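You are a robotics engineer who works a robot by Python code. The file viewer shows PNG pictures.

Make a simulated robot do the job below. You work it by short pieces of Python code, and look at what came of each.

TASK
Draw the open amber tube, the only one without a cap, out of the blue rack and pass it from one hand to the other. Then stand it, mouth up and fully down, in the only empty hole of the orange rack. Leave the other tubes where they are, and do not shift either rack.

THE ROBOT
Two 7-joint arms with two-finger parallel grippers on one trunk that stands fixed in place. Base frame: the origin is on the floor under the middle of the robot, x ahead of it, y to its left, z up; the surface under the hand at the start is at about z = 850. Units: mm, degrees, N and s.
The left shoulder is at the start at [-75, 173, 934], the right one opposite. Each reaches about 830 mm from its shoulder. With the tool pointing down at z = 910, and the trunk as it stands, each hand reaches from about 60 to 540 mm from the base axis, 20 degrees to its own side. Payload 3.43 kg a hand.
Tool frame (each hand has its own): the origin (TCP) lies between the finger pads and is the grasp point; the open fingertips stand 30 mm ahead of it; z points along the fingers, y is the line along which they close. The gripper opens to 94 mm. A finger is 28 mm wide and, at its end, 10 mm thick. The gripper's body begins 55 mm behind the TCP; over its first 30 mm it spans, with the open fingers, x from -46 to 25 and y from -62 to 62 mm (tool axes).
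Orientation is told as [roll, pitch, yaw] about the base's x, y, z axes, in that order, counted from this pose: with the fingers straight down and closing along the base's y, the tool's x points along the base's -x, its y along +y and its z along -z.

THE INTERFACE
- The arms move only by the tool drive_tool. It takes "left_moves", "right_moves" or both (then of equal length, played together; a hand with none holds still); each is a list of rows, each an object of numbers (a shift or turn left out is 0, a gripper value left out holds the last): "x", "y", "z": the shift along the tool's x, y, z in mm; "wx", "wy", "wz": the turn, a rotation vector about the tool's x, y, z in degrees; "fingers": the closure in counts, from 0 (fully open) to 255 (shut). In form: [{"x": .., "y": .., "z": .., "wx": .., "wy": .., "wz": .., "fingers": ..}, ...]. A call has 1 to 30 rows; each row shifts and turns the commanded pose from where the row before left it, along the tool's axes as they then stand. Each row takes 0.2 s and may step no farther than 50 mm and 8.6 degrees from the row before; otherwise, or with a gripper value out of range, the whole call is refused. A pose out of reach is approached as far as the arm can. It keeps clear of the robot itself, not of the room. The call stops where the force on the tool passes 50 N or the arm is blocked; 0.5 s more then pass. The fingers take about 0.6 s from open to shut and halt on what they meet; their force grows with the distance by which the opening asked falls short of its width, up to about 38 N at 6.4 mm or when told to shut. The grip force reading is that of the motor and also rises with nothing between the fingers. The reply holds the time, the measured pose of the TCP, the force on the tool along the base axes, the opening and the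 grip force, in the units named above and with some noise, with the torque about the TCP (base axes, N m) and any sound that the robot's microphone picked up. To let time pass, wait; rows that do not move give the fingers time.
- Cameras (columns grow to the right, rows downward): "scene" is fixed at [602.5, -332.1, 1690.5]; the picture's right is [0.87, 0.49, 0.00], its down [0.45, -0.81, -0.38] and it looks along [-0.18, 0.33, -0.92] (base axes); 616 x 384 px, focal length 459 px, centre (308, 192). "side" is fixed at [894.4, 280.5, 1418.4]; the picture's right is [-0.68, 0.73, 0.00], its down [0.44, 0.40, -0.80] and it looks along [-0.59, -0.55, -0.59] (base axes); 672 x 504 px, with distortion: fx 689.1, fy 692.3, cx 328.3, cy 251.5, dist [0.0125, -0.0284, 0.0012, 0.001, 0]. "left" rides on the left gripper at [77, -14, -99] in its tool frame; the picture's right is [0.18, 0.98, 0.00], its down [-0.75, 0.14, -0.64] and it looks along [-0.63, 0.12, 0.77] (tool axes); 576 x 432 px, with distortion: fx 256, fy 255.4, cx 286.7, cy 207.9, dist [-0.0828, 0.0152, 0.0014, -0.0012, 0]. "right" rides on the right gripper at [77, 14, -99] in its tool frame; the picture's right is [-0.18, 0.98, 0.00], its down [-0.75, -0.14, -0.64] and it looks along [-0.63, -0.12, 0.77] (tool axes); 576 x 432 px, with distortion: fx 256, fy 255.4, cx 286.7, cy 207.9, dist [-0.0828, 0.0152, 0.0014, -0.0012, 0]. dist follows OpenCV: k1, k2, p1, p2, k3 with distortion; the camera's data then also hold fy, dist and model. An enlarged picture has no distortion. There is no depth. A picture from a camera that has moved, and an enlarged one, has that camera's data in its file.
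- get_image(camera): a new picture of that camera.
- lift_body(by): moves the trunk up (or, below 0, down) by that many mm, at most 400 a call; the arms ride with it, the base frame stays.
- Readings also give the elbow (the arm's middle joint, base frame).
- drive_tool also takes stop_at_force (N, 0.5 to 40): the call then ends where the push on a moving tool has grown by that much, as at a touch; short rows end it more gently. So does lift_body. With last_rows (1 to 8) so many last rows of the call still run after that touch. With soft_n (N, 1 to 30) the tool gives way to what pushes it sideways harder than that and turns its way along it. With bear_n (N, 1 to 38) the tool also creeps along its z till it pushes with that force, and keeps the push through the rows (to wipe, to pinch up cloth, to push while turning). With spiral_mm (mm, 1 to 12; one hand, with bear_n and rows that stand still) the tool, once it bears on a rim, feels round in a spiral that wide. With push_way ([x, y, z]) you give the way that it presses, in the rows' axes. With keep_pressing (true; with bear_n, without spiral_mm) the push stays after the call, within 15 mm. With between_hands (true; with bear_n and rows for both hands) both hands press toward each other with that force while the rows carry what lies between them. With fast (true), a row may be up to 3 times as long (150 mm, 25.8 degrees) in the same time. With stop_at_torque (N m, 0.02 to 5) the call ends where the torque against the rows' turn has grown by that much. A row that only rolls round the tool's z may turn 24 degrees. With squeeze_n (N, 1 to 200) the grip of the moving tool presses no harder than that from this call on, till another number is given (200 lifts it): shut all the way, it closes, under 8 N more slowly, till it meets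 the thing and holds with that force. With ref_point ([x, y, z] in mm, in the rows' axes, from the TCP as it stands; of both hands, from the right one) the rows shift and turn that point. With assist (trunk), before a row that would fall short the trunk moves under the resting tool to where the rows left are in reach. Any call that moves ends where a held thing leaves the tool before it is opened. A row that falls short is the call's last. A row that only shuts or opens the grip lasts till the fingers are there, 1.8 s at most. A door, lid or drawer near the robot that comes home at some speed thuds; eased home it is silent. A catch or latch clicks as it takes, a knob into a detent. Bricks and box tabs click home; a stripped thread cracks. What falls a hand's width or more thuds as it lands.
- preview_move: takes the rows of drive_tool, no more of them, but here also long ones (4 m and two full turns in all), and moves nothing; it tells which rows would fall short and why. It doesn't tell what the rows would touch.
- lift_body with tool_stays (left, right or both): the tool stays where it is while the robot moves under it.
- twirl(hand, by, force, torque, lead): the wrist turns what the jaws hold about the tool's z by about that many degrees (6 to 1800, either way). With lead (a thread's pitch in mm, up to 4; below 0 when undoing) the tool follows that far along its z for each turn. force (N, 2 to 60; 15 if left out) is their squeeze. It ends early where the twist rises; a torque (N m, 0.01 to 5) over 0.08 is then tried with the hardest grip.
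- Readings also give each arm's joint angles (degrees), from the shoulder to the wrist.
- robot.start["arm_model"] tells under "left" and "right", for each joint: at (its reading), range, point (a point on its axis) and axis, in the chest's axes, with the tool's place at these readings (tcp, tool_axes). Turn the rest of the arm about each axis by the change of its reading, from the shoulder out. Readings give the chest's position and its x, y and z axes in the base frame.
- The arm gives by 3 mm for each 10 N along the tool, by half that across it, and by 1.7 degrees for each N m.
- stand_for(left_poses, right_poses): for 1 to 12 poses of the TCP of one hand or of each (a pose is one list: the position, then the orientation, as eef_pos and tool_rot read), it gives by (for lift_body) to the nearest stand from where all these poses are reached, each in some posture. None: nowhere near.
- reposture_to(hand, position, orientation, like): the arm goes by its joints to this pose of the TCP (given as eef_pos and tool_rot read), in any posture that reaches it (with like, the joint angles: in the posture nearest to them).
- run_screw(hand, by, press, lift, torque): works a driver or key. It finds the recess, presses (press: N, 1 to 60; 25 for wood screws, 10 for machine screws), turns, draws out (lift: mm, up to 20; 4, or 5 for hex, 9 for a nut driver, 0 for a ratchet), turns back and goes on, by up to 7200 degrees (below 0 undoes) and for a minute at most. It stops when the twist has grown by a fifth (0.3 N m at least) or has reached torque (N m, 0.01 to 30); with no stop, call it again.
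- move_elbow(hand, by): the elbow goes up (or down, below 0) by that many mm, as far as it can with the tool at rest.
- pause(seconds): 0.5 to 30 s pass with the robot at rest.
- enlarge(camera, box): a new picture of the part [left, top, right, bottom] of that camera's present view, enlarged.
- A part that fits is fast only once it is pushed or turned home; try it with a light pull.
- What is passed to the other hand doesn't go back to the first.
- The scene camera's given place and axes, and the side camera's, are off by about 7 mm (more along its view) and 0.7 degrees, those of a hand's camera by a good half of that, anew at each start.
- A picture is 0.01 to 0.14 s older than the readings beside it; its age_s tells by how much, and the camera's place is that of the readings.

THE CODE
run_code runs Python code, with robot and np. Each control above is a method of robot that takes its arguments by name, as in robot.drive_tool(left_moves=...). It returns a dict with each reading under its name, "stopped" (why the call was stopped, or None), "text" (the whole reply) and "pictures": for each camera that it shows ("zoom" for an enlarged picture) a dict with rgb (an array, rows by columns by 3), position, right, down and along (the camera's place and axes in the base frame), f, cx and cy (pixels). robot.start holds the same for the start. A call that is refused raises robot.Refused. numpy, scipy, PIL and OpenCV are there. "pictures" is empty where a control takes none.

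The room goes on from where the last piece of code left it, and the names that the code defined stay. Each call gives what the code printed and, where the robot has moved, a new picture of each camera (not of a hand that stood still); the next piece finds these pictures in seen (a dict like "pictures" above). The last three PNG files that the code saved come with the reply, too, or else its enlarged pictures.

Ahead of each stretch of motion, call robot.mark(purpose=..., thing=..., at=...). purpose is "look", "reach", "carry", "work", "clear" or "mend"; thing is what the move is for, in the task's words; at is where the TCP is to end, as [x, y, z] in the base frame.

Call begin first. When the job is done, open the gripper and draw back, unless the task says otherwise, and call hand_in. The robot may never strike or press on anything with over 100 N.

Request:
begin()

```text
The code runs in /workdir/runs/start0.
t: 0.0
left_eef_pos: [297.3, 20.7, 1166.1]
left_tool_rot: [0.0, 0.0, 0.0]
left_wrist_force: [0.1, 0.6, 0.5]
left_torque: [-0.01, -0.01, 0.01]
left_width: 93.8
left_grasp_force: 0.1
left_joint angles: [-45.4, 22.2, 3.7, 49.0, -24.8, 115.1, 37.7]
left_elbow: [85.2, 167.3, 1222.2]
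right_eef_pos: [391.8, -302.7, 1084.6]
right_tool_rot: [0.0, 0.1, 0.0]
right_wrist_force: [0.2, -0.4, -0.6]
right_torque: [0.0, 0.0, 0.03]
right_width: 94.2
right_grasp_force: 0.0
right_joint angles: [-1.3, 20.0, 4.9, 44.4, -23.3, 105.4, -4.3]
right_elbow: [117.6, -266.9, 1178.5]
trunk travel left (down, up): [-212.0, 124.0]
chest position: [-105.3, 0.4, 939.9]
chest axes: [[0.9838, -0.0002, -0.1792], [0.0002, 1.0, 0.0], [0.1792, 0.0, 0.9838]]
at 0 s; pictures: scene, right, left, side
```

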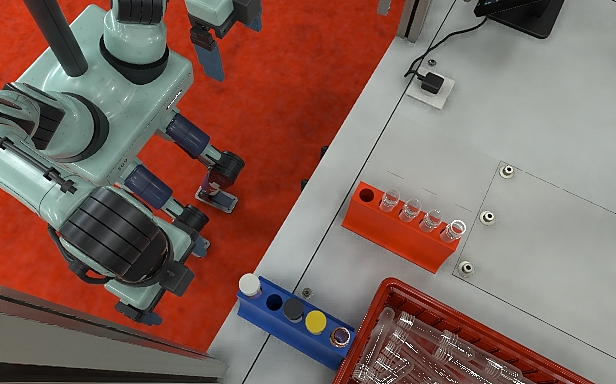

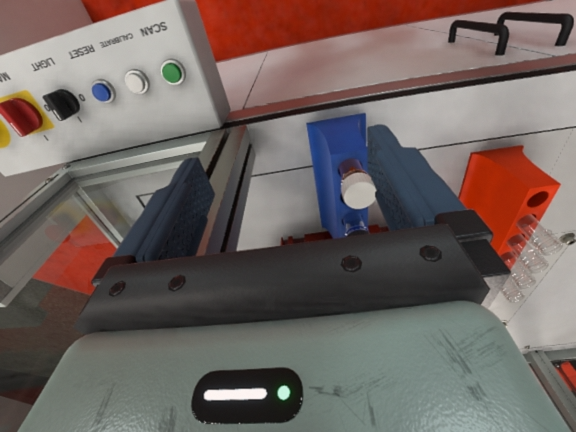

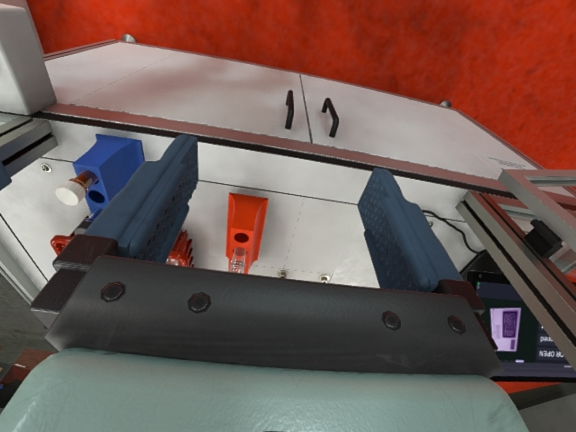

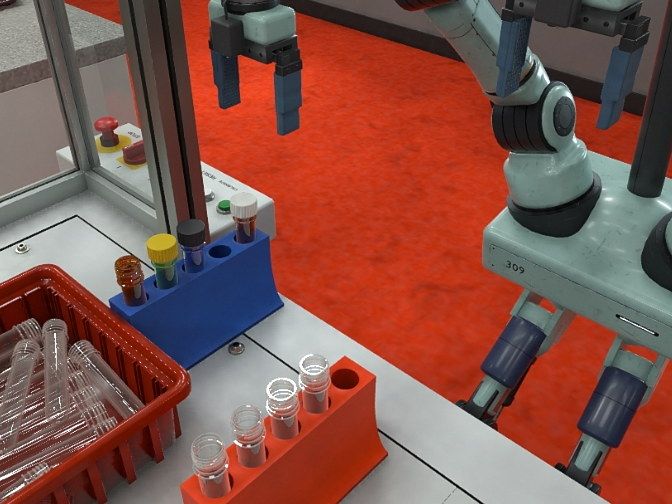

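```python
import json
print(robot.start.keys())
print(robot.start['arm_model'])
for k,v in robot.start['pictures'].items():
    print(k,{a:b for a,b in v.items() if a!='rgb'})
z1=robot.enlarge(camera='side',box=[90,170,300,380])
z2=robot.enlarge(camera='side',box=[170,320,400,504])
z3=robot.enlarge(camera='scene',box=[220,255,380,384])
for z in (z1,z2,z3):
    print({a:(b if a!='rgb' else b.shape) for a,b in z['pictures']['zoom'].items()})
```

```text
dict_keys(['stopped', 'text', 't', 'left_eef_pos', 'left_tool_rot', 'left_wrist_force', 'left_torque', 'left_width', 'left_grasp_force', 'left_joint angles', 'left_elbow', 'right_eef_pos', 'right_tool_rot', 'right_wrist_force', 'right_torque', 'right_width', 'right_grasp_force', 'right_joint angles', 'right_elbow', 'trunk travel left (down, up)', 'chest position', 'chest axes', 'pictures', 'arm_model'])
{'left': {'at': [-45.41, 22.24, 3.71, 49.0, -24.76, 115.06, 37.71], 'range': [[-129.0, 129.0], [-84.0, 118.0], [-147.0, 147.0], [2.0, 147.0], [-164.0, 164.0], [-115.0, 115.0], [-172.0, 172.0]], 'point': [[30.0, 119.2, -148.5], [30.0, 173.4, 0.0], [55.7, 179.6, 93.0], [137.1, 166.1, 306.1], [190.0, 133.4, 386.4], [317.3, 21.3, 496.8], [329.9, 21.3, 427.9]], 'axis': [[0.0, 0.3429, 0.9394], [0.7122, 0.6595, -0.2407], [-0.2658, -0.0641, -0.9619], [0.7527, 0.6097, -0.2486], [-0.629, 0.5542, -0.5453], [0.6019, 0.791, 0.1096], [-0.1793, 0.0002, 0.9838]], 'slides': [False, False, False, False, False, False, False], 'tcp': [354.1, 21.2, 295.1], 'tool_axes': [[-0.9838, 0.0003, -0.1793], [0.0003, 1.0, -0.0001], [0.1793, -0.0002, -0.9838]]}, 'right': {'at': [-1.26, 20.04, 4.91, 44.41, -23.25, 105.38, -4.34], 'range': [[-129.0, 129.0], [-84.0, 118.0], [-147.0, 147.0], [2.0, 147.0], [-164.0, 164.0], [-115.0, 115.0], [-172.0, 172.0]], 'point':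 [[30.0, -119.2, -148.5], [30.0, -173.4, 0.0], [63.1, -203.9, 85.6], [173.6, -267.3, 275.3], [243.9, -287.6, 345.7], [425.7, -302.5, 433.4], [438.3, -302.5, 364.6]], 'axis': [[0.0, 0.3429, -0.9394], [-0.0219, 0.9391, 0.3428], [0.3425, -0.3151, 0.8851], [-0.1023, 0.924, 0.3685], [0.8983, -0.0734, 0.4333], [0.0748, 0.9971, 0.0139], [0.1794, 0.0003, -0.9838]], 'slides': [False, False, False, False, False, False, False], 'tcp': [462.5, -302.4, 231.7], 'tool_axes': [[-0.9838, 0.0004, -0.1794], [0.0004, 1.0, 0.0003], [0.1794, 0.0003, -0.9838]]}}
scene {'position': array([ 602.5, -332.1, 1690.5]), 'right': array([0.8745, 0.4851, 0.    ]), 'down': array([ 0.4485, -0.8085, -0.3811]), 'along': array([-0.1849,  0.3333, -0.9245]), 'f': 459.1, 'cx': 308.0, 'cy': 192.0, 'age_s': 0.08}
right {'position': array([ 313.8, -286.3, 1182.7]), 'right': array([ 1.847e-01,  9.828e-01, -2.000e-04]), 'down': array([ 0.7535, -0.1415,  0.642 ]), 'along': array([ 0.631 , -0.1188, -0.7667]), 'f': 256.0, 'cx': 286.7, 'cy': 207.9, 'fy': 255.4, 'dist': array([-0.0828,  0.0152,  0.0014, -0.0012,  0.    ]), 'model': 'radial', 'age_s': 0.086}
left {'position': array([ 220.5,    6.7, 1266.2]), 'right': array([-1.828e-01,  9.832e-01, -6.000e-04]), 'down': array([0.7535, 0.1405, 0.6423]), 'along': array([ 0.6315,  0.117 , -0.7665]), 'f': 256.0, 'cx': 286.7, 'cy': 207.9, 'fy': 255.4, 'dist': array([-0.0828,  0.0152,  0.0014, -0.0012,  0.    ]), 'model': 'radial', 'age_s': 0.086}
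side {'position': array([ 894.4,  280.5, 1418.4]), 'right': array([-0.6789,  0.7342,  0.    ]), 'down': array([ 0.4357,  0.4028, -0.8049]), 'along': array([-0.591 , -0.5465, -0.5934]), 'f': 689.1, 'cx': 328.3, 'cy': 251.5, 'fy': 692.3, 'dist': array([ 0.0125, -0.0284,  0.0012,  0.001 ,  0.    ]), 'model': 'radial', 'age_s': 0.099}
{'position': array([ 894.4,  280.5, 1418.4]), 'right': array([-0.6789,  0.7342,  0.    ]), 'down': array([ 0.4357,  0.4028, -0.8049]), 'along': array([-0.591 , -0.5465, -0.5934]), 'f': 1667.0, 'cx': 658.4, 'cy': 196.4, 'age_s': 0.099, 'rgb': (506, 672, 3)}
{'position': array([ 894.4,  280.5, 1418.4]), 'right': array([-0.6789,  0.7342,  0.    ]), 'down': array([ 0.4357,  0.4028, -0.8049]), 'along': array([-0.591 , -0.5465, -0.5934]), 'f': 1907.3, 'cx': 455.7, 'cy': -188.6, 'age_s': 0.099, 'rgb': (506, 672, 3)}
{'position': array([ 602.5, -332.1, 1690.5]), 'right': array([0.8745, 0.4851, 0.    ]), 'down': array([ 0.4485, -0.8085, -0.3811]), 'along': array([-0.1849,  0.3333, -0.9245]), 'f': 1366.8, 'cx': 331.8, 'cy': -187.5, 'age_s': 0.08, 'rgb': (384, 616, 3)}
at 0 s; pictures: 002_zoom.png, 003_zoom.png, 004_zoom.png
```

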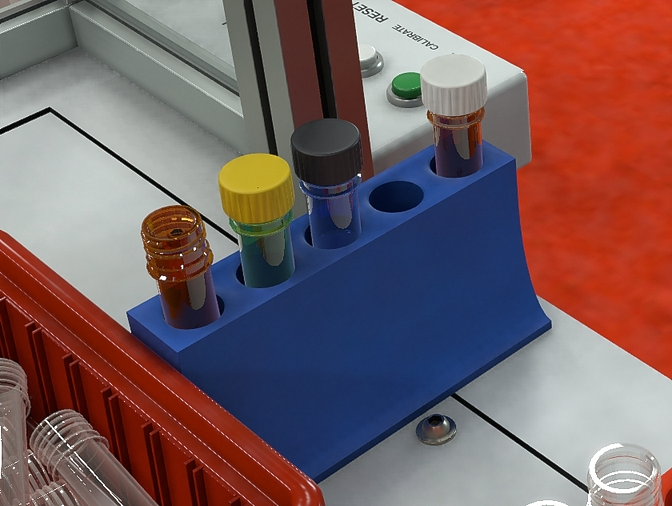

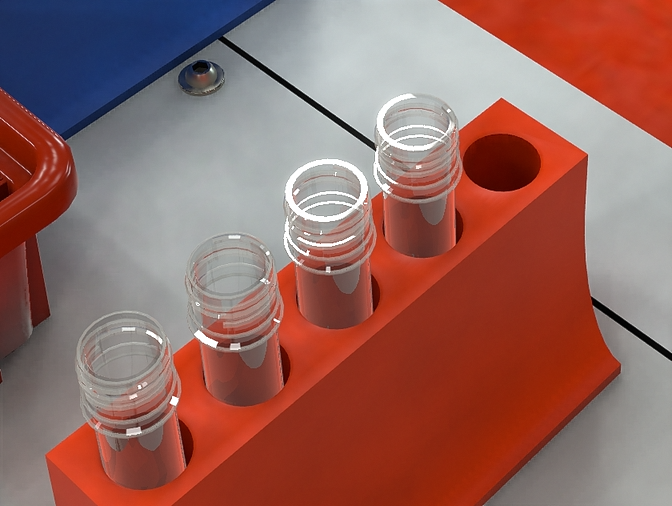

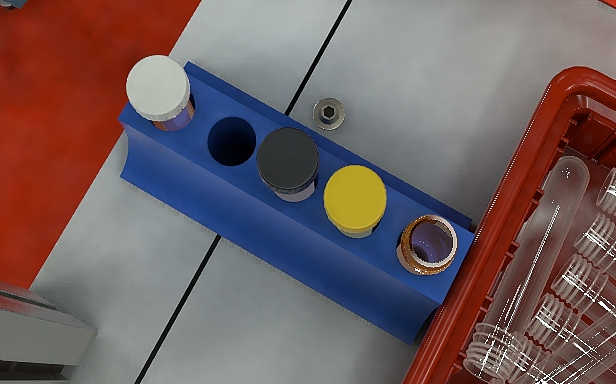

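```python
from PIL import Image
Z={}
Z['s_blue']=z1['pictures']['zoom'];Z['s_or']=z2['pictures']['zoom'];Z['c_blue']=z3['pictures']['zoom']
def zoom(name,cam,box):
    Z[name]=robot.enlarge(camera=cam,box=box)['pictures']['zoom']; return Z[name]
zoom('c_or','scene',[330,170,490,280])
zoom('r0','right',[290,100,430,250])
zoom('l0','left',[190,180,310,280])
```

```text
at 0 s; pictures: 005_zoom.png, 006_zoom.png, 007_zoom.png
```

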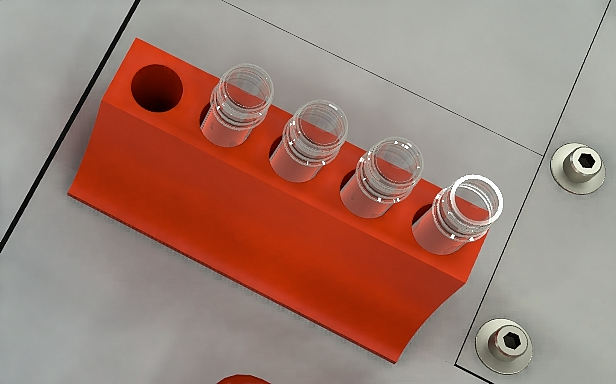

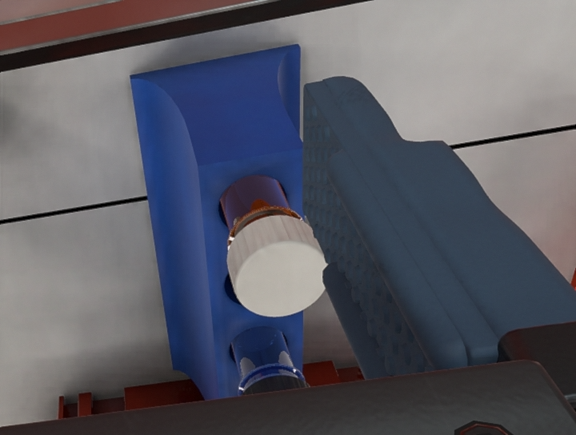

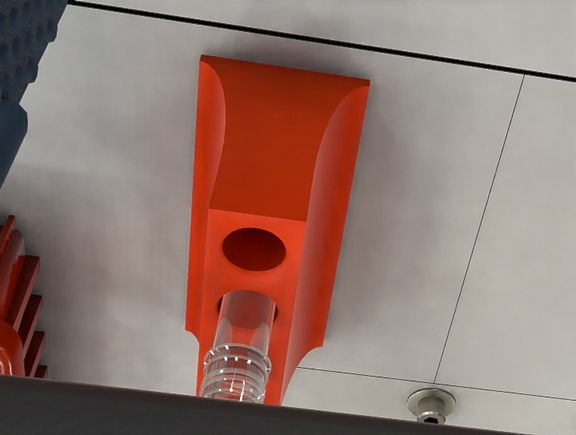

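```python
import cv2
from scipy.spatial.transform import Rotation as Rot
def ray(c,u,v):
    if 'dist' in c and c.get('dist') is not None:
        K=np.array([[c['f'],0,c['cx']],[0,c.get('fy',c['f']),c['cy']],[0,0,1]])
        x,y=cv2.undistortPoints(np.array([[[u,v]]],float),K,np.array(c['dist'],float))[0,0]
    else:
        x=(u-c['cx'])/c['f'];y=(v-c['cy'])/c.get('fy',c['f'])
    d=np.array(c['right'])*x+np.array(c['down'])*y+np.array(c['along'])
    return np.array(c['position'],float),d/np.linalg.norm(d)
def proj(c,P):
    d=np.array(P,float)-c['position'];x=d@c['right']/(d@c['along']);y=d@c['down']/(d@c['along'])
    if 'dist' in c and c.get('dist') is not None:
        k1,k2,p1,p2,k3=c['dist'];r=x*x+y*y;g=1+k1*r+k2*r*r+k3*r**3
        x,y=x*g+2*p1*x*y+p2*(r+2*x*x),y*g+p1*(r+2*y*y)+2*p2*x*y
    return np.array([c['cx']+c['f']*x,c['cy']+c.get('fy',c['f'])*y])
def tri(obs):
    A=np.zeros((3,3));b=np.zeros(3);R=[]
    for n,u,v in obs:
        o,d=ray(Z[n] if isinstance(n,str) else n,u,v);M=np.eye(3)-np.outer(d,d);A+=M;b+=M@o;R.append((o,M))
    P=np.linalg.solve(A,b)
    return P.round(1),[round(float(np.linalg.norm(M@(P-o))),1) for o,M in R]
def onz(n,u,v,z):
    o,d=ray(Z[n] if isinstance(n,str) else n,u,v);return (o+d*(z-o[2])/d[2]).round(1)
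F={
'amber top':[('s_blue',173,225),('c_blue',432,241)],
'yellow top':[('s_blue',255,173),('c_blue',355,196)],
'black top':[('s_blue',325,137),('c_blue',288,157)],
'white top':[('s_blue',453,71),('c_blue',157,84)],
'blue hole':[('s_blue',396,196),('c_blue',231,141)],
'blue c far -y':[('s_blue',127,312),('c_blue',441,304)],
'blue c near +y':[('s_blue',515,159),('r0',302,143)],
'blue c near -y':[('c_blue',119,119),('r0',198,166)],
'blue base near +y':[('s_blue',551,320),('c_blue',189,61),('r0',299,45)],
'blue base near -y':[('c_blue',121,177),('r0',131,75)],
'screw':[('s_blue',436,422),('c_blue',329,113),('s_or',202,67)],
'or hole':[('s_or',502,162),('c_or',157,88),('l0',254,249)],
'or c near -y':[('s_or',502,98),('c_or',102,100),('l0',209,209)],
'or c near +y':[('s_or',587,154),('c_or',136,38),('l0',307,221)],
'or c far -y':[('s_or',47,456),('c_or',466,282)],
'or base near +y':[('s_or',621,366),('l0',370,80)],
'or base near -y':[('c_or',68,194),('l0',201,55)],
't1':[('s_or',417,122),('c_or',247,88)],
't2':[('s_or',327,190),('c_or',322,124)],
't3':[('s_or',232,266),('c_or',397,161)],
't4':[('s_or',124,347),('c_or',476,199)],
}
for k,o in F.items(): print(k,*tri(o))
```

```text
amber top [ 617.7 -255.1  986. ] [2.1, 2.1]
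yellow top [ 574.3 -255.2  990.5] [2.0, 2.0]
black top [ 535.8 -254.9  990.7] [2.0, 2.0]
white top [ 458.5 -255.5  990.1] [1.6, 1.6]
blue hole [ 499.2 -256.5  936.8] [2.0, 2.0]
blue c far -y [ 637.4 -275.4  938. ] [2.4, 2.4]
blue c near +y [ 446.5 -228.1  944.1] [1.5, 1.5]
blue c near -y [ 441.7 -271.1  954.6] [5.2, 5.2]
blue base near +y [ 442.9 -211.8  851.3] [3.4, 7.5, 6.1]
blue base near -y [ 441.2 -290.9  861.9] [6.6, 6.6]
screw [ 530.6 -203.3  842.4] [1.6, 2.5, 1.0]
or hole [554.5 -13.8 948.3] [5.9, 10.0, 8.2]
or c near -y [533.3 -33.1 949.4] [5.9, 10.0, 8.3]
or c near +y [533.2   5.6 949.2] [5.7, 10.2, 8.3]
or c far -y [724.6 -34.8 935.4] [3.7, 3.7]
or base near +y [539.2  30.1 856. ] [1.8, 1.8]
or base near -y [528.9 -56.3 863.8] [7.8, 7.8]
t1 [588.6 -15.9 984.2] [2.3, 2.3]
t2 [627.6 -15.7 984.7] [2.7, 2.7]
t3 [666.1 -15.3 983.9] [3.0, 3.0]
t4 [705.6 -15.2 984.6] [3.4, 3.4]
at 0 s; pictures: none, as the robot has not moved
```

```python
R0=np.diag([-1.,1,-1])
def RM(rpy): return Rot.from_euler('xyz',rpy,degrees=True).as_matrix()@R0
def RPY(R): return Rot.from_matrix(R@R0.T).as_euler('xyz',degrees=True)
for th in (0,10,20,25,30,35,40,45,50):
    R=RM([0,-th,0]); corner=np.array([615,-255,968.])
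    p=corner-R[:,2]*30-R[:,0]*14*(th>0)
    r=robot.stand_for(right_poses=[list(map(float,p))+[0,-th,0]])
    print(th,R[:,2].round(2),p.round(),r['text'])
for ph in (0,10,20,30):
  for yaw in (0,-20,-45):
    r=robot.stand_for(left_poses=[[540,-14,960,0,-(90-ph),yaw]])
    print(ph,yaw,r['text'])
zoom('s_rg','side',[180,0,340,140])
zoom('s_lg','side',[480,0,672,144])
zoom('c_lg','scene',[160,0,290,90]);
```

```text
0 [ 0.  0. -1.] [ 615. -255.  998.] by: None
10 [ 0.17  0.   -0.98] [ 624. -255. 1000.] by: None
20 [ 0.34  0.   -0.94] [ 618. -255. 1001.] by: None
25 [ 0.42  0.   -0.91] [ 615. -255. 1001.] by: 100.0
30 [ 0.5   0.   -0.87] [ 612. -255. 1001.] by: 100.0
35 [ 0.57  0.   -0.82] [ 609. -255. 1001.] by: 100.0
40 [ 0.64  0.   -0.77] [ 606. -255. 1000.] by: 100.0
45 [ 0.71  0.   -0.71] [ 604. -255.  999.] by: 100.0
50 [ 0.77  0.   -0.64] [ 601. -255.  998.] by: 100.0
0 0 by: 0.0
0 -20 by: 0.0
0 -45 by: 0.0
10 0 by: 0.0
10 -20 by: 0.0
10 -45 by: 0.0
20 0 by: 0.0
20 -20 by: 0.0
20 -45 by: 0.0
30 0 by: 0.0
30 -20 by: 0.0
30 -45 by: 100.0
at 0 s; pictures: scene, side, 029_zoom.png, 030_zoom.png, 031_zoom.png
```

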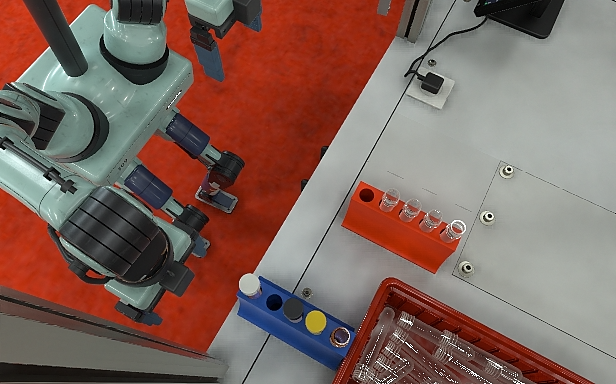

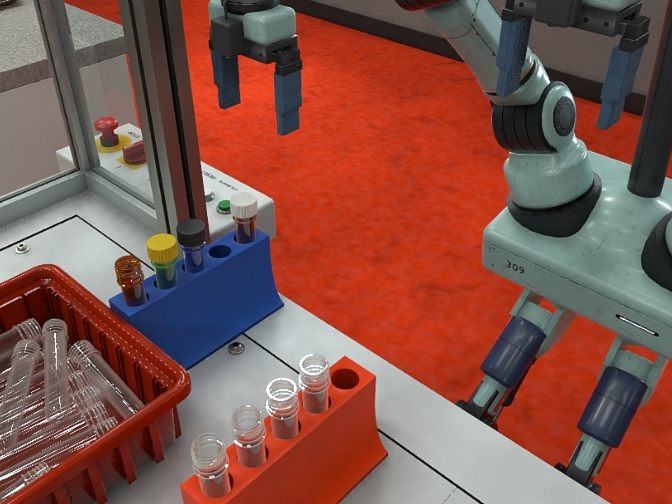

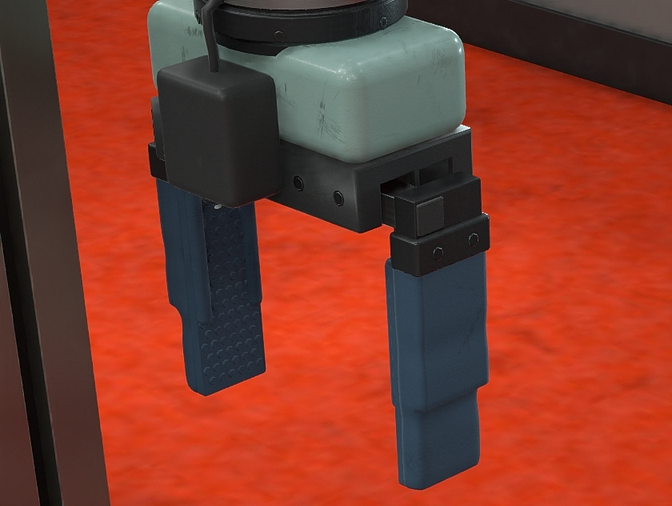

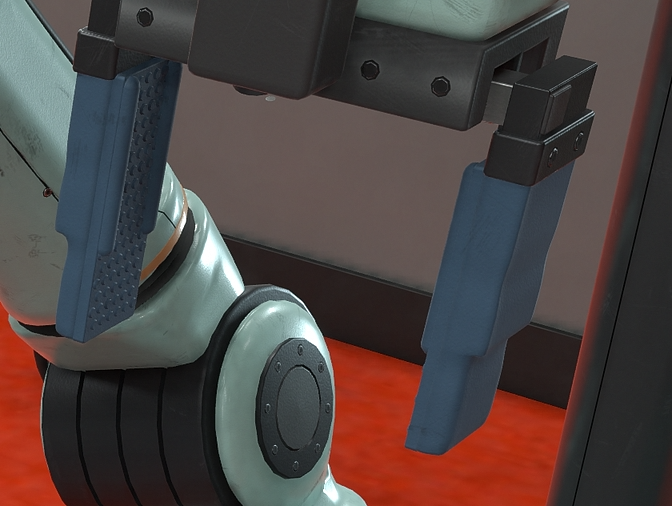

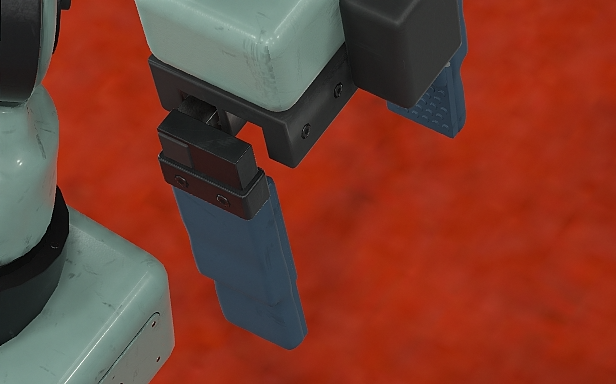

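```python
S=robot.start
def pose(r,h): return np.array(r[h+'_eef_pos'],float),RM(r[h+'_tool_rot']),r[h+'_width']
for n,h in (('s_rg','right'),('s_lg','left'),('c_lg','left'),('r0','right')):
    p,R,w=pose(S,h)
    for sy in (-1,1):
        for sx in (-1,1):
            print(n,sx,sy,'inner',proj(Z[n],p+R@[sx*14,sy*w/2,30]).round(),'outer',proj(Z[n],p+R@[sx*14,sy*(w/2+10),30]).round())
zoom('r_f1','right',[130,140,250,270]);zoom('r_f2','right',[350,110,480,240]);zoom('s_amb','side',[90,235,202,319]);
```

```text
s_rg -1 -1 inner [198. 396.] outer [179. 388.]
s_rg 1 -1 inner [260. 371.] outer [241. 362.]
s_rg -1 1 inner [390. 482.] outer [412. 492.]
s_rg 1 1 inner [452. 453.] outer [474. 462.]
s_lg -1 -1 inner [ 76. 345.] outer [ 45. 335.]
s_lg 1 -1 inner [127. 315.] outer [ 97. 306.]
s_lg -1 1 inner [390. 446.] outer [426. 458.]
s_lg 1 1 inner [437. 412.] outer [473. 423.]
c_lg -1 -1 inner [351. 331.] outer [335. 352.]
c_lg 1 -1 inner [282. 298.] outer [266. 319.]
c_lg -1 1 inner [492. 140.] outer [506. 121.]
c_lg 1 1 inner [425. 110.] outer [440.  91.]
r0 -1 -1 inner [-122.  297.] outer [-163.  304.]
r0 1 -1 inner [-171.  193.] outer [-217.  200.]
r0 -1 1 inner [295. 234.] outer [343. 227.]
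r0 1 1 inner [296. 112.] outer [351. 103.]
at 0 s; pictures: 033_zoom.png, 034_zoom.png, 035_zoom.png
```

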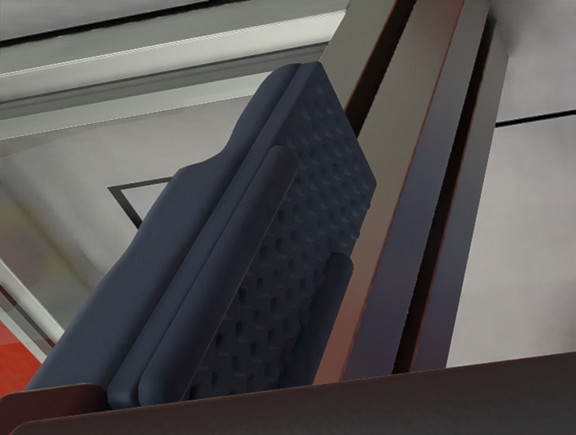

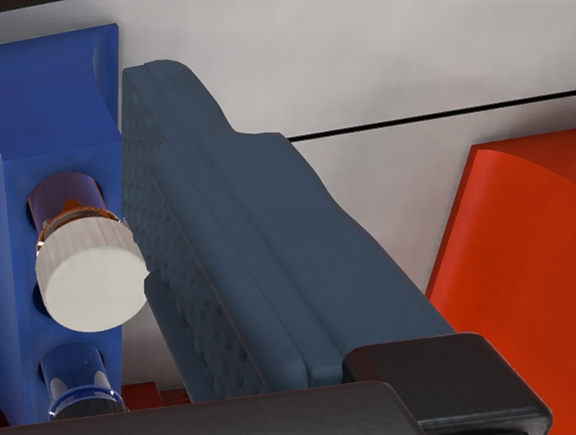

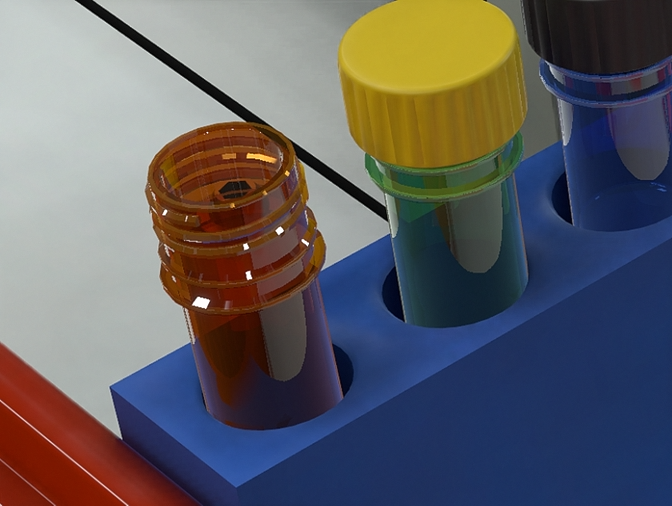

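```python
zoom('l_f1','left',[50,120,220,250]);zoom('l_f2','left',[340,155,470,290]);zoom('c_bask','scene',[340,280,500,384]);
```

```text
at 0 s; pictures: 036_zoom.png, 037_zoom.png, 038_zoom.png
```

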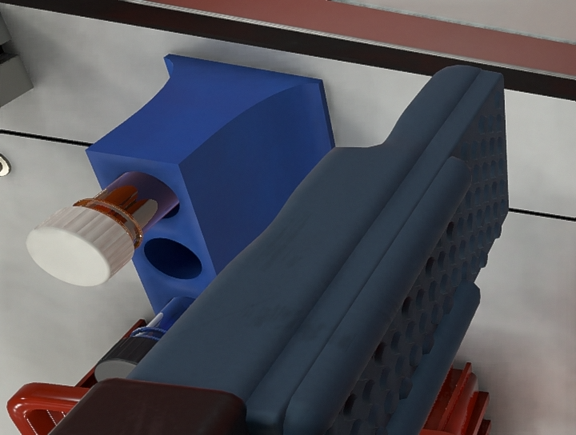

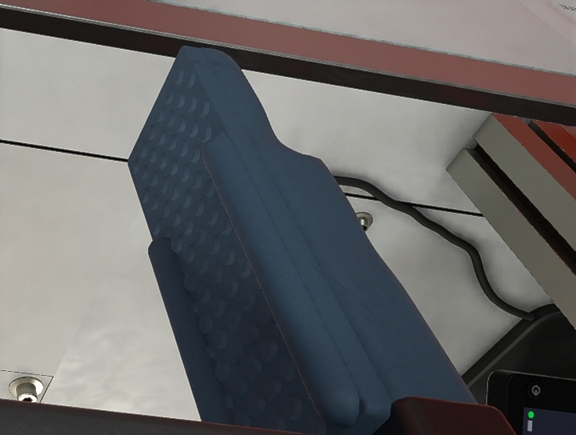

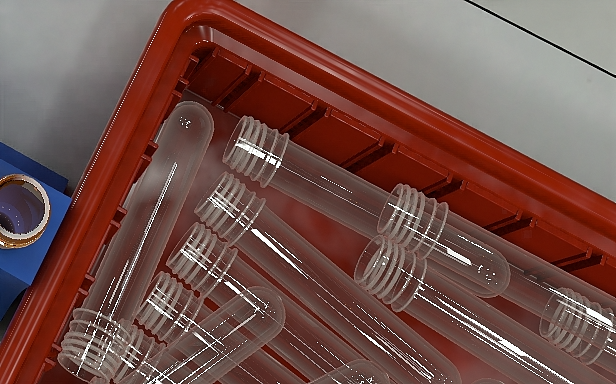

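```python
from scipy.optimize import least_squares
CAM={'s':'side','c':'scene','r':'right','l':'left'}
ST={n:S for n in Z}   # robot state of each picture
F['blue base near -y'].append(('l_f1',166,55));F['blue base near +y'].append(('l_f1',322,80))
F['blue c near -y'].append(('l_f1',86,150));F['blue c near +y'].append(('l_f1',179,165));F['blue hole'].append(('l_f1',173,258))
F['white top']+= [('l_f1',68,256),('r0',281,279)]
F['amber top'].append(('s_amb',223,170));F['yellow top'].append(('s_amb',429,40));F['blue c far -y'].append(('s_amb',111,386))
F['blue c far +y']=[('s_amb',238,486),('c_blue',474,234)]
FG=[('s_rg','right',-1,-1,204,395),('s_rg','right',1,-1,266,371),('s_rg','right',-1,1,399,483),
('s_lg','left',-1,-1,83,342),('s_lg','left',1,-1,134,313),('s_lg','left',-1,1,405,447),
('c_lg','left',-1,-1,308,333),('c_lg','left',-1,1,454,138),('c_lg','left',1,1,388,108),
('r_f1','right',1,-1,319,62),('r_f1','right',-1,-1,377,184),('r_f2','right',1,1,123,68),
('l_f1','left',1,-1,503,73),('l_f1','left',-1,-1,508,218),('l_f2','left',1,1,182,46),('l_f2','left',-1,1,128,160)]
def corr(c,d):
    B=np.array([c['right'],c['down'],c['along']]).T
    B2=B@Rot.from_rotvec(np.radians(d[3:6])).as_matrix()
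    o=dict(c);o['position']=np.array(c['position'])+B@d[:3];o['right'],o['down'],o['along']=B2.T;return o
def BA(verbose=True):
    keys=list(F);x0=np.concatenate([np.zeros(24),[14,30]]+[tri(F[k])[0] for k in keys])
    def res(x,show=False):
        D={k:x[6*i:6*i+6] for i,k in enumerate('scrl')};C={n:corr(Z[n],D[n[0]]) for n in Z};r=[]
        for k in 'sc': r+=list(D[k]/[4,4,7,.45,.45,.45])
        for k in 'rl': r+=list(D[k]/[2.5,2.5,4,.28,.28,.28])
        r+=[(x[24]-14)/1.5,(x[25]-30)/1]
        for i,k in enumerate(keys):
            P=x[26+3*i:29+3*i];e=[]
            for n,u,v in F[k]:
                s=((P-C[n]['position'])@C[n]['along'])/C[n]['f'];q=(proj(C[n],P)-[u,v])*s;r+=list(q/0.6);e.append(round(float(np.linalg.norm(q)),1))
            if show: print(k,P.round(1),e)
        for n,h,sx,sy,u,v in FG:
            p,R,w=pose(ST[n],h);P=p+R@[sx*x[24],sy*w/2,x[25]]
            s=((P-C[n]['position'])@C[n]['along'])/C[n]['f'];q=(proj(C[n],P)-[u,v])*s;r+=list(q/0.6)
            if show: print(n,sx,sy,q.round(1))
        return np.array(r)
    s=least_squares(res,x0,loss='soft_l1',f_scale=2)
    if verbose: res(s.x,True);print(s.x[:24].reshape(4,6).round(2),s.x[24:26])
    return {k:s.x[6*i:6*i+6] for i,k in enumerate('scrl')},{k:s.x[26+3*i:29+3*i] for i,k in enumerate(keys)}
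D,PT=BA()
def C(n): return corr(Z[n],D[n[0]])
```

```text
amber top [ 625.2 -247.8  995. ] [0.3, 0.1, 0.3]
yellow top [ 582.5 -247.7  999.4] [0.2, 0.0, 0.3]
black top [ 544.8 -247.2  999.2] [0.2, 0.2]
white top [ 469.1 -247.7  998.5] [0.1, 0.4, 0.2, 0.2]
blue hole [ 509.7 -248.1  947. ] [0.2, 0.3, 0.1]
blue c far -y [ 644.7 -267.6  948.1] [0.2, 0.1, 0.2]
blue c near +y [ 450.8 -228.7  947. ] [0.2, 1.1, 1.2]
blue c near -y [ 451.3 -266.9  948. ] [0.0, 0.1, 0.1]
blue base near +y [ 450.7 -208.4  854. ] [0.9, 0.1, 0.5, 1.3]
blue base near -y [ 450.7 -286.9  853.7] [0.5, 0.8, 0.3]
screw [ 540.9 -195.   856.1] [0.4, 0.4, 0.7]
or hole [558.4 -11.6 946.7] [0.2, 0.2, 0.3]
or c near -y [537.3 -30.7 948. ] [0.3, 0.3, 0.2]
or c near +y [537.2   7.7 947.7] [0.1, 0.1, 0.1]
or c far -y [731.2 -30.7 947.8] [0.3, 0.3]
or base near +y [536.4  27.2 852.3] [0.2, 0.2]
or base near -y [536.9 -51.  852.1] [0.1, 0.1]
t1 [598.1 -11.8 995.1] [0.1, 0.1]
t2 [636.2 -11.7 995.7] [0.0, 0.0]
t3 [673.8 -11.4 995. ] [0.0, 0.0]
t4 [712.5 -11.4 995.7] [0.1, 0.1]
blue c far +y [ 644.5 -228.8  948.3] [0.3, 0.3]
s_rg -1 -1 [0.1 0.1]
s_rg 1 -1 [-0.3 -0.3]
s_rg -1 1 [-0.8 -0.5]
s_lg -1 -1 [0.7 0.3]
s_lg 1 -1 [0.6 0.2]
s_lg -1 1 [-0.7 -0.5]
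c_lg -1 -1 [ 0.7 -1. ]
c_lg -1 1 [-0.5  0.4]
c_lg 1 1 [-0.3  0.5]
r_f1 1 -1 [ 0.2 -0.3]
r_f1 -1 -1 [ 0.1 -0.1]
r_f2 1 1 [-0.2  0.3]
l_f1 1 -1 [0.2 0.2]
l_f1 -1 -1 [ 0.5 -0.9]
l_f2 1 1 [-0.  -0.2]
l_f2 -1 1 [-0.3  0.7]
[[ 0.92 -2.35  2.8  -0.11 -0.23  0.05]
 [ 2.55  0.38  3.23  0.13  0.85  0.09]
 [ 0.11  4.43  2.59 -0.1  -0.18  0.03]
 [ 1.77 -4.58  9.1   0.14 -0.33 -0.22]] [13.64395821 29.59348222]
at 0 s; pictures: none, as the robot has not moved
```

```python
def sc(n,P): c=C(n);return ((np.array(P)-c['position'])@c['along'])/c['f']
print('scale',sc('s_amb',[625,-248,990])*np.array([147,158,166]),sc('s_amb',[625,-248,948])*141, 'hole',sc('s_or',PT['or hole'])*78,sc('c_or',PT['or hole'])*51.5,'cap',sc('s_amb',PT['yellow top'])*183)
for z in (865,900): print('len',np.linalg.norm(onz(C('c_bask'),230,142,z)-onz(C('c_bask'),508,282,z)))
cs=corr(S['pictures']['scene'],D['c']);cd=corr(S['pictures']['side'],D['s']);cr=corr(S['pictures']['right'],D['r']);cl=corr(S['pictures']['left'],D['l'])
print('post R',onz(C('c_blue'),97,334,850),onz(C('c_blue'),76,368,850),onz(cr,254,155,850),onz(cr,245,125,850),onz(cr,225,128,850))
print('post L',onz(cs,397,36,850),onz(cs,415,42,850),onz(cl,456,207,850),onz(cl,467,192,850))
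print('edge',onz(cs,210,350,850),onz(cs,395,40,850))
print('basket',tri([(C('s_blue'),318,488),(C('c_blue'),562,70)]))
AM=S['arm_model']
def chest(r): return np.array(r['chest position'],float),np.array(r['chest axes'],float).T
def fk(h,q,ch):
    m=AM[h];Rr=np.eye(3);t=np.zeros(3);pts=[]
    for i in range(7):
        a=np.array(m['axis'][i]);p=np.array(m['point'][i]);pts.append(Rr@p+t)
        Ri=Rot.from_rotvec(a/np.linalg.norm(a)*np.radians(q[i]-m['at'][i])).as_matrix()
        t=Rr@(p-Ri@p)+t;Rr=Rr@Ri
    cp,cR=ch
    return cp+cR@(Rr@np.array(m['tcp'])+t),cR@Rr@np.array(m['tool_axes']).T,[cp+cR@p for p in pts]
for h in ('left','right'):
    p,R,pts=fk(h,S[h+'_joint angles'],chest(S));print(p.round(1),RPY(R).round(1),np.round(pts))
def ik(h,p,R,q0,ch):
    lo,hi=np.array(AM[h]['range']).T
    def f(q):
        a,B,_=fk(h,q,ch);return np.r_[a-p,Rot.from_matrix(B@R.T).as_rotvec()*300,(q-q0)*0.01]
    s=least_squares(f,np.clip(q0,lo+.1,hi-.1),bounds=(lo,hi));return s.x,np.linalg.norm(s.fun[:6])
for by in (0,50,100,124):
  ch=chest(S);ch=(ch[0]+[0,0,by],ch[1])
  for th in (25,30,35,40,45,50):
    R=RM([0,-th,0]);p=np.array([620,-248,979.])-R[:,2]*30-R[:,0]*14
    q,e=ik('right',p,R,np.array(S['right_joint angles']),ch);print(by,th,q.round(),round(e,1))
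```

```text
scale [24.90102718 26.76436935 28.11952729] 24.73699393387781 hole 25.987999127792346 25.736351345077587 cap 31.847748945628407
len 138.17007635519352
len 132.26670026881297
post R [ 484.6 -368.   850. ] [ 483.8 -388.9  850. ] [ 486.1 -368.2  850. ] [ 439.6 -368.1  850. ] [ 438.4 -396.2  850. ]
post L [440.7 421.5 850. ] [484.  425.9 850. ] [485.5 420.7 850. ] [445.1 420.1 850. ]
edge [ 440.9 -360.3  850. ] [441.5 408.7 850. ]
basket (array([ 649.4, -127.6,  942.4]), [0.8, 0.8])
[ 295.9   22.  1167. ] [ 0. -0.  0.] [[-102.  120.  788.]
 [ -76.  174.  935.]
 [ -34.  180. 1021.]
 [  84.  167. 1217.]
 [ 151.  134. 1286.]
 [ 296.   22. 1372.]
 [ 296.   22. 1302.]]
[ 391.  -302.2 1085.4] [-0.  -0.  -0.1] [[-102. -119.  788.]
 [ -76. -173.  935.]
 [ -28. -204. 1013.]
 [ 115. -267. 1180.]
 [ 196. -287. 1237.]
 [ 391. -302. 1290.]
 [ 391. -302. 1220.]]
0 25 [ -5.  50.   8.  13. -27.  78.  -3.] 36.2
0 30 [ -4.  50.   8.  13. -27.  75.  -4.] 19.4
0 35 [ -4.  50.   7.  13. -25.  72.  -4.] 2.6
0 40 [ -2.  38.   6.  40. -26.  54.   2.] 0.0
0 45 [ -1.  32.   6.  52. -28.  42.   5.] 0.0
0 50 [ -1.  28.   4.  62. -29.  32.   9.] 0.0
50 25 [ -3.  54.   7.  13. -26.  76.  -4.] 21.3
50 30 [ -3.  54.   7.  13. -25.  73.  -4.] 4.5
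50 35 [ -1.  42.   6.  38. -26.  56.   1.] 0.0
50 40 [ -0.  36.   6.  51. -27.  44.   5.] 0.0
50 45 [ -0.  32.   4.  61. -29.  33.   8.] 0.0
50 50 [ -2.  29.   0.  68. -30.  23.  11.] 0.0
100 25 [ -1.  58.   7.  13. -25.  73.  -4.] 9.2
100 30 [ -0.  49.   6.  33. -25.  59.   0.] 0.0
100 35 [  1.  42.   5.  48. -26.  46.   4.] 0.0
100 40 [  1.  37.   4.  58. -28.  36.   7.] 0.0
100 45 [  0.  34.   1.  66. -29.  25.  10.] 0.0
100 50 [ -3.  32.  -5.  73. -28.  15.  12.] 0.0
124 25 [ -1.  60.   7.  13. -24.  71.  -4.] 4.5
124 30 [  1.  48.   6.  38. -25.  54.   1.] 0.0
124 35 [  2.  42.   5.  51. -27.  43.   5.] 0.0
124 40 [  2.  38.   3.  61. -28.  32.   8.] 0.0
124 45 [ -0.  35.  -1.  68. -29.  22.  10.] 0.0
124 50 [ -4.  34.  -8.  75. -26.  11.  11.] 0.0
at 0 s; pictures: none, as the robot has not moved
```

```python
from scipy.spatial.transform import Slerp
def row(p0,Ra,p1,Rb,f=None):
    d=Ra.T@(np.array(p1)-p0);w=Rot.from_matrix(Ra.T@Rb).as_rotvec(degrees=True)
    o=dict(zip(['x','y','z','wx','wy','wz'],[round(float(v),3) for v in np.r_[d,w]]))
    if f is not None:o['fingers']=int(round(f))
    return o
p0,Ra,_=pose(S,'right')
for th in (35,38,40,45,50):
    R=RM([0,-th,0]);p=np.array([620,-248,979.])-R[:,2]*30-R[:,0]*14
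    r=robot.preview_move(right_moves=[row(p0,Ra,p+[-40,0,40],R),row(p+[-40,0,40],R,p,R),row(p,R,p+[0,0,105],R)])
    print(th,p.round(),r['text'])
    print(robot.stand_for(right_poses=[list(map(float,p))+[0,-th,0]])['text'],robot.stand_for(right_poses=[list(map(float,p+[0,0,105]))+[0,-th,0]])['text'])
```

```text
35 [ 614. -248. 1012.] right hand would fall short: row 2, 3 (row 2: the arm is stretched; short by 3.0 mm and 0.0 degrees; the last pose is in reach with the trunk moved by 100.0 mm; with assist the robot looks for a place from which the rows are in reach)
by: 100.0 by: None
38 [ 613. -248. 1011.] right hand would fall short: row 3 (row 3: the arm is stretched; short by 79.0 mm and 0.0 degrees; the last pose is in reach with the trunk moved by 100.0 mm; with assist the robot looks for a place from which the rows are in reach)
by: 100.0 by: 100.0
40 [ 611. -248. 1011.] right hand would fall short: row 3 (row 3: the arm is stretched; short by 59.0 mm and 0.0 degrees; the last pose is in reach with the trunk moved by 100.0 mm; with assist the robot looks for a place from which the rows are in reach)
by: 100.0 by: 100.0
45 [ 609. -248. 1010.] right hand would fall short: row 3 (row 3: the arm is stretched; short by 17.0 mm and 0.0 degrees; the last pose is in reach with the trunk moved by 100.0 mm; with assist the robot looks for a place from which the rows are in reach)
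by: 100.0 by: 100.0
50 [ 606. -248. 1009.] every row is in reach
by: 100.0 by: 100.0
at 0 s; pictures: scene, side
```

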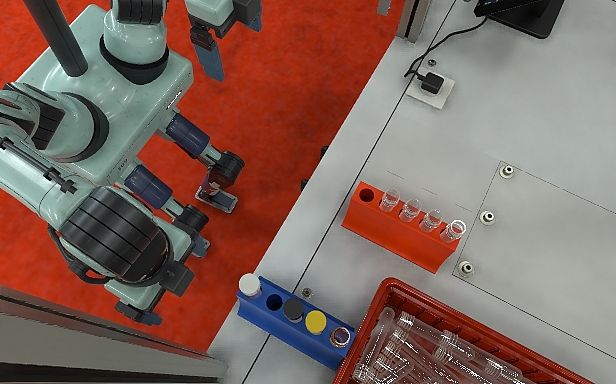

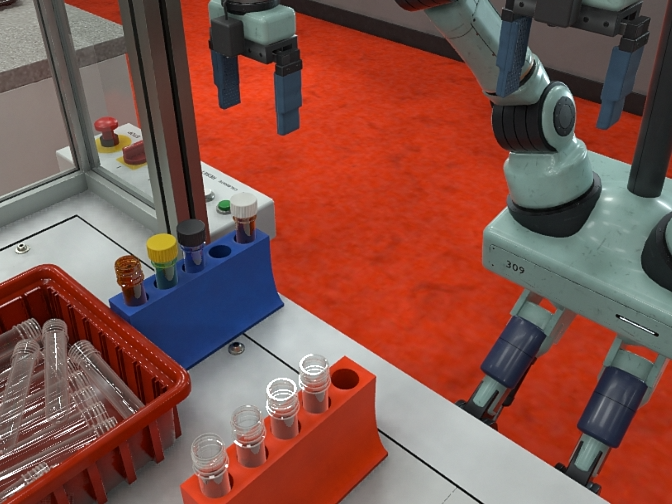

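```python
def rpose(top,th,yaw,d=17,back=4):
    R=RM([0,-th,yaw]);f=np.array([np.cos(np.radians(yaw)),np.sin(np.radians(yaw)),0])
    return np.array(top,float)-[0,0,d]-back*f-R[:,2]*30-R[:,0]*14,R
def lpose(top,yaw,dz=34,ahead=14):
    R=RM([0,-90,yaw]);return np.array(top,float)-[0,0,dz]-R[:,2]*ahead,R
for by in (100,120):
  ch=chest(S);ch=(ch[0]+[0,0,by],ch[1])
  for th in (40,42):
    q=np.array(S['right_joint angles'])
    for top,yaw in (([625,-248,995],0),([624,-248,1100],0),([530,-90,1105],45),([470,-190,1150],30)):
        p,R=rpose(top,th,yaw);q,e=ik('right',p,R,q,ch);print(by,th,p.round(),q.round(),round(e,1),np.round(fk('right',q,ch)[2][3]))
  q=np.array(S['left_joint angles'])
  for top,yaw in (([480,-40,1105],-45),([530,-90,1105],-45),([558,-12,1100],-20),([558,-12,995],-20)):
    p,R=lpose(top,yaw);q,e=ik('left',p,R,q,ch);print(by,'L',p.round(),q.round(),round(e,1),np.round(fk('left',q,ch)[2][3]))
L=[lpose([530,-90,1105],-45),lpose([558,-12,1100],-20),lpose([558,-12,995],-20)]
Rr=[rpose([625,-248,995],41,0),rpose([624,-248,1100],41,0),rpose([530,-90,1105],41,45)]
print(robot.stand_for(left_poses=[list(map(float,p))+[0,-90,y] for (p,R),y in zip(L,(-45,-20,-20))],right_poses=[list(map(float,p))+[0,-41,y] for (p,R),y in zip(Rr,(0,0,45))])['text'])
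```

```text
100 40 [ 612. -248. 1010.] [  1.  37.   4.  58. -28.  36.   7.] 0.0 [ 184. -255. 1210.]
100 40 [ 611. -248. 1115.] [ -3.  38.   6.  39. -26.  55.   2.] 0.0 [ 186. -240. 1214.]
100 40 [ 521.  -99. 1120.] [  5.  26.  27.  66. -12.  53. -35.] 0.0 [ 138. -266. 1260.]
100 40 [ 459. -196. 1165.] [ 13.   6.  22.  81.  -4.  49. -31.] 0.0 [  46. -284. 1314.]
100 42 [ 611. -248. 1010.] [  1.  36.   3.  61. -28.  32.   8.] 0.0 [ 180. -257. 1216.]
100 42 [ 610. -248. 1115.] [ -2.  35.   6.  44. -26.  50.   3.] 0.0 [ 176. -245. 1225.]
100 42 [ 520. -100. 1120.] [  7.  25.  28.  68. -10.  50. -36.] 0.0 [ 133. -271. 1262.]
100 42 [ 458. -197. 1165.] [ 15.   5.  23.  83.  -1.  47. -33.] 0.0 [  40. -285. 1316.]
100 L [ 470.  -30. 1071.] [ -9.  26.   5. 112. -45. -47.   5.] 0.0 [ 138.  240. 1269.]
100 L [ 520.  -80. 1071.] [-13.  35.   6.  97. -43. -40.   6.] 0.0 [ 173.  207. 1240.]
100 L [ 545.   -7. 1066.] [-21.  33.  -3. 103.  -5. -48. -17.] 0.0 [ 160.  191. 1257.]
100 L [545.  -7. 961.] [-17.  46.  -4. 101.  -9. -61. -14.] 0.0 [ 205.  174. 1197.]
120 40 [ 612. -248. 1010.] [  1.  38.   3.  60. -28.  33.   8.] 0.0 [ 187. -256. 1226.]
120 40 [ 611. -248. 1115.] [ -2.  37.   6.  44. -26.  50.   3.] 0.0 [ 182. -245. 1238.]
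120 40 [ 521.  -99. 1120.] [  7.  26.  28.  69. -12.  49. -35.] 0.0 [ 139. -271. 1277.]
120 40 [ 459. -196. 1165.] [ 15.   7.  23.  85.  -3.  46. -32.] 0.0 [  47. -286. 1333.]
120 42 [ 611. -248. 1010.] [  1.  37.   2.  63. -29.  29.   9.] 0.0 [ 183. -257. 1231.]
120 42 [ 610. -248. 1115.] [ -2.  34.   5.  49. -26.  46.   4.] 0.0 [ 174. -249. 1247.]
120 42 [ 520. -100. 1120.] [  9.  25.  29.  71. -11.  47. -37.] 0.0 [ 134. -276. 1279.]
120 42 [ 458. -197. 1165.] [ 17.   6.  24.  87.  -1.  43. -35.] 0.0 [  41. -287. 1335.]
120 L [ 470.  -30. 1071.] [ -7.  28.   6. 112. -44. -49.   3.] 0.0 [ 149.  240. 1279.]
120 L [ 520.  -80. 1071.] [-12.  37.   7.  97. -42. -42.   4.] 0.0 [ 181.  207. 1250.]
120 L [ 545.   -7. 1066.] [-19.  35.  -1. 103.  -6. -51. -18.] 0.0 [ 170.  193. 1265.]
120 L [545.  -7. 961.] [-14.  49.  -2. 100. -10. -62. -15.] 0.0 [ 214.  176. 1201.]
by: 100.0
at 0 s; pictures: scene, side
```

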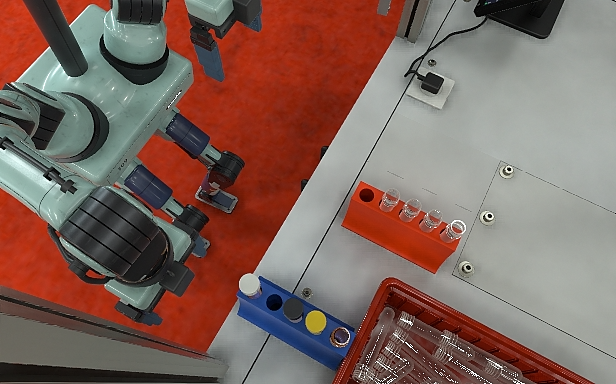

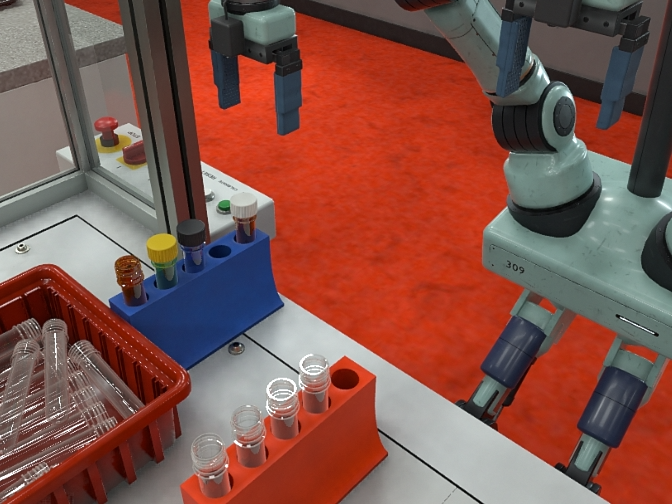

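```python
def cnt(w): return int(round(np.clip((94-w)/94*255,0,255)))
def bez(P,s):
    P=[np.array(p,float) for p in P]
    while len(P)>1:P=[a*(1-s)+b*s for a,b in zip(P[:-1],P[1:])]
    return P[0]
def path(P,Ra,Rb,n,f0=None,f1=None,ease=0.6):
    sl=Slerp([0,1],Rot.from_matrix([Ra,Rb]));rows=[];p=np.array(P[0],float);R=Ra
    for i in range(1,n+1):
        t=i/n;s=min(1,(1-ease)*t+ease*(3*t*t-2*t**3));q=bez(P,s);Q=sl(s).as_matrix()
        rows.append(row(p,R,q,Q,None if f1 is None else f0+(f1-f0)*min(1,t*1.5)));p,R=q,Q
    return rows
def show(r,hs=('left','right')):
    print('t',r['t'],'stopped',r['stopped'])
    for h in hs: print(h,r[h+'_eef_pos'],r[h+'_tool_rot'],'F',r[h+'_wrist_force'],'w',r[h+'_width'],'g',r[h+'_grasp_force'],'q',r[h+'_joint angles'])
TOP=PT['amber top'].copy()
pg,Rg=rpose(TOP,40,0)
pre=pg+[-18,0,40]
robot.mark(purpose='reach',thing='open amber tube',at=pre.round(1).tolist())
r=robot.lift_body(by=100,tool_stays='both');print(r['text'])
p0,Ra,_=pose(r,'right')
rows=path([p0,[420,-245,1098],[555,-248,1098],pre],Ra,Rg,11,0,cnt(48))
pv=robot.preview_move(right_moves=rows);print(pv['text'])
if 'every row' in pv['text'] and r['stopped'] is None:
    r=robot.drive_tool(right_moves=rows);show(r);print(pre)
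```

```text
t: 2.3
left_eef_pos: [297.2, 20.6, 1165.8]
left_tool_rot: [0.0, 0.0, 0.0]
left_wrist_force: [-0.2, 0.5, -1.2]
left_torque: [0.03, -0.02, -0.01]
left_width: 93.8
left_grasp_force: 0.1
left_joint angles: [-40.3, 12.2, 2.1, 87.0, -19.4, 89.8, 42.9]
left_elbow: [68.4, 215.6, 1336.6]
right_eef_pos: [393.1, -302.8, 1083.9]
right_tool_rot: [0.0, 0.1, -0.1]
right_wrist_force: [-0.1, -0.1, -0.4]
right_torque: [0.03, 0.0, 0.0]
right_width: 94.2
right_grasp_force: 0.0
right_joint angles: [4.5, 12.3, 2.2, 81.3, -20.5, 79.5, -0.9]
right_elbow: [92.2, -286.3, 1309.8]
trunk travel left (down, up): [-312.0, 24.0]
chest position: [-70.5, -0.1, 1040.4]
chest axes: [[0.994, 0.0, -0.1093], [0.0, 1.0, 0.0], [0.1093, 0.0, 0.994]]
every row is in reach
t 5.1 stopped None
left [297.5, 20.6, 1166.1] [0.0, 0.0, 0.0] F [0.8, -0.3, 1.2] w 93.8 g 0.1 q [-40.3, 12.3, 2.1, 87.0, -19.4, 89.9, 42.9]
right [592.6, -246.9, 1051.8] [0.2, -39.9, -0.1] F [-0.1, -0.1, -0.1] w 47.1 g 0.0 q [0.4, 28.0, 2.2, 74.9, -29.4, 32.8, 11.0]
[ 594.60328963 -247.82413733 1049.97672335]
at 5 s; pictures: scene, right, side
```

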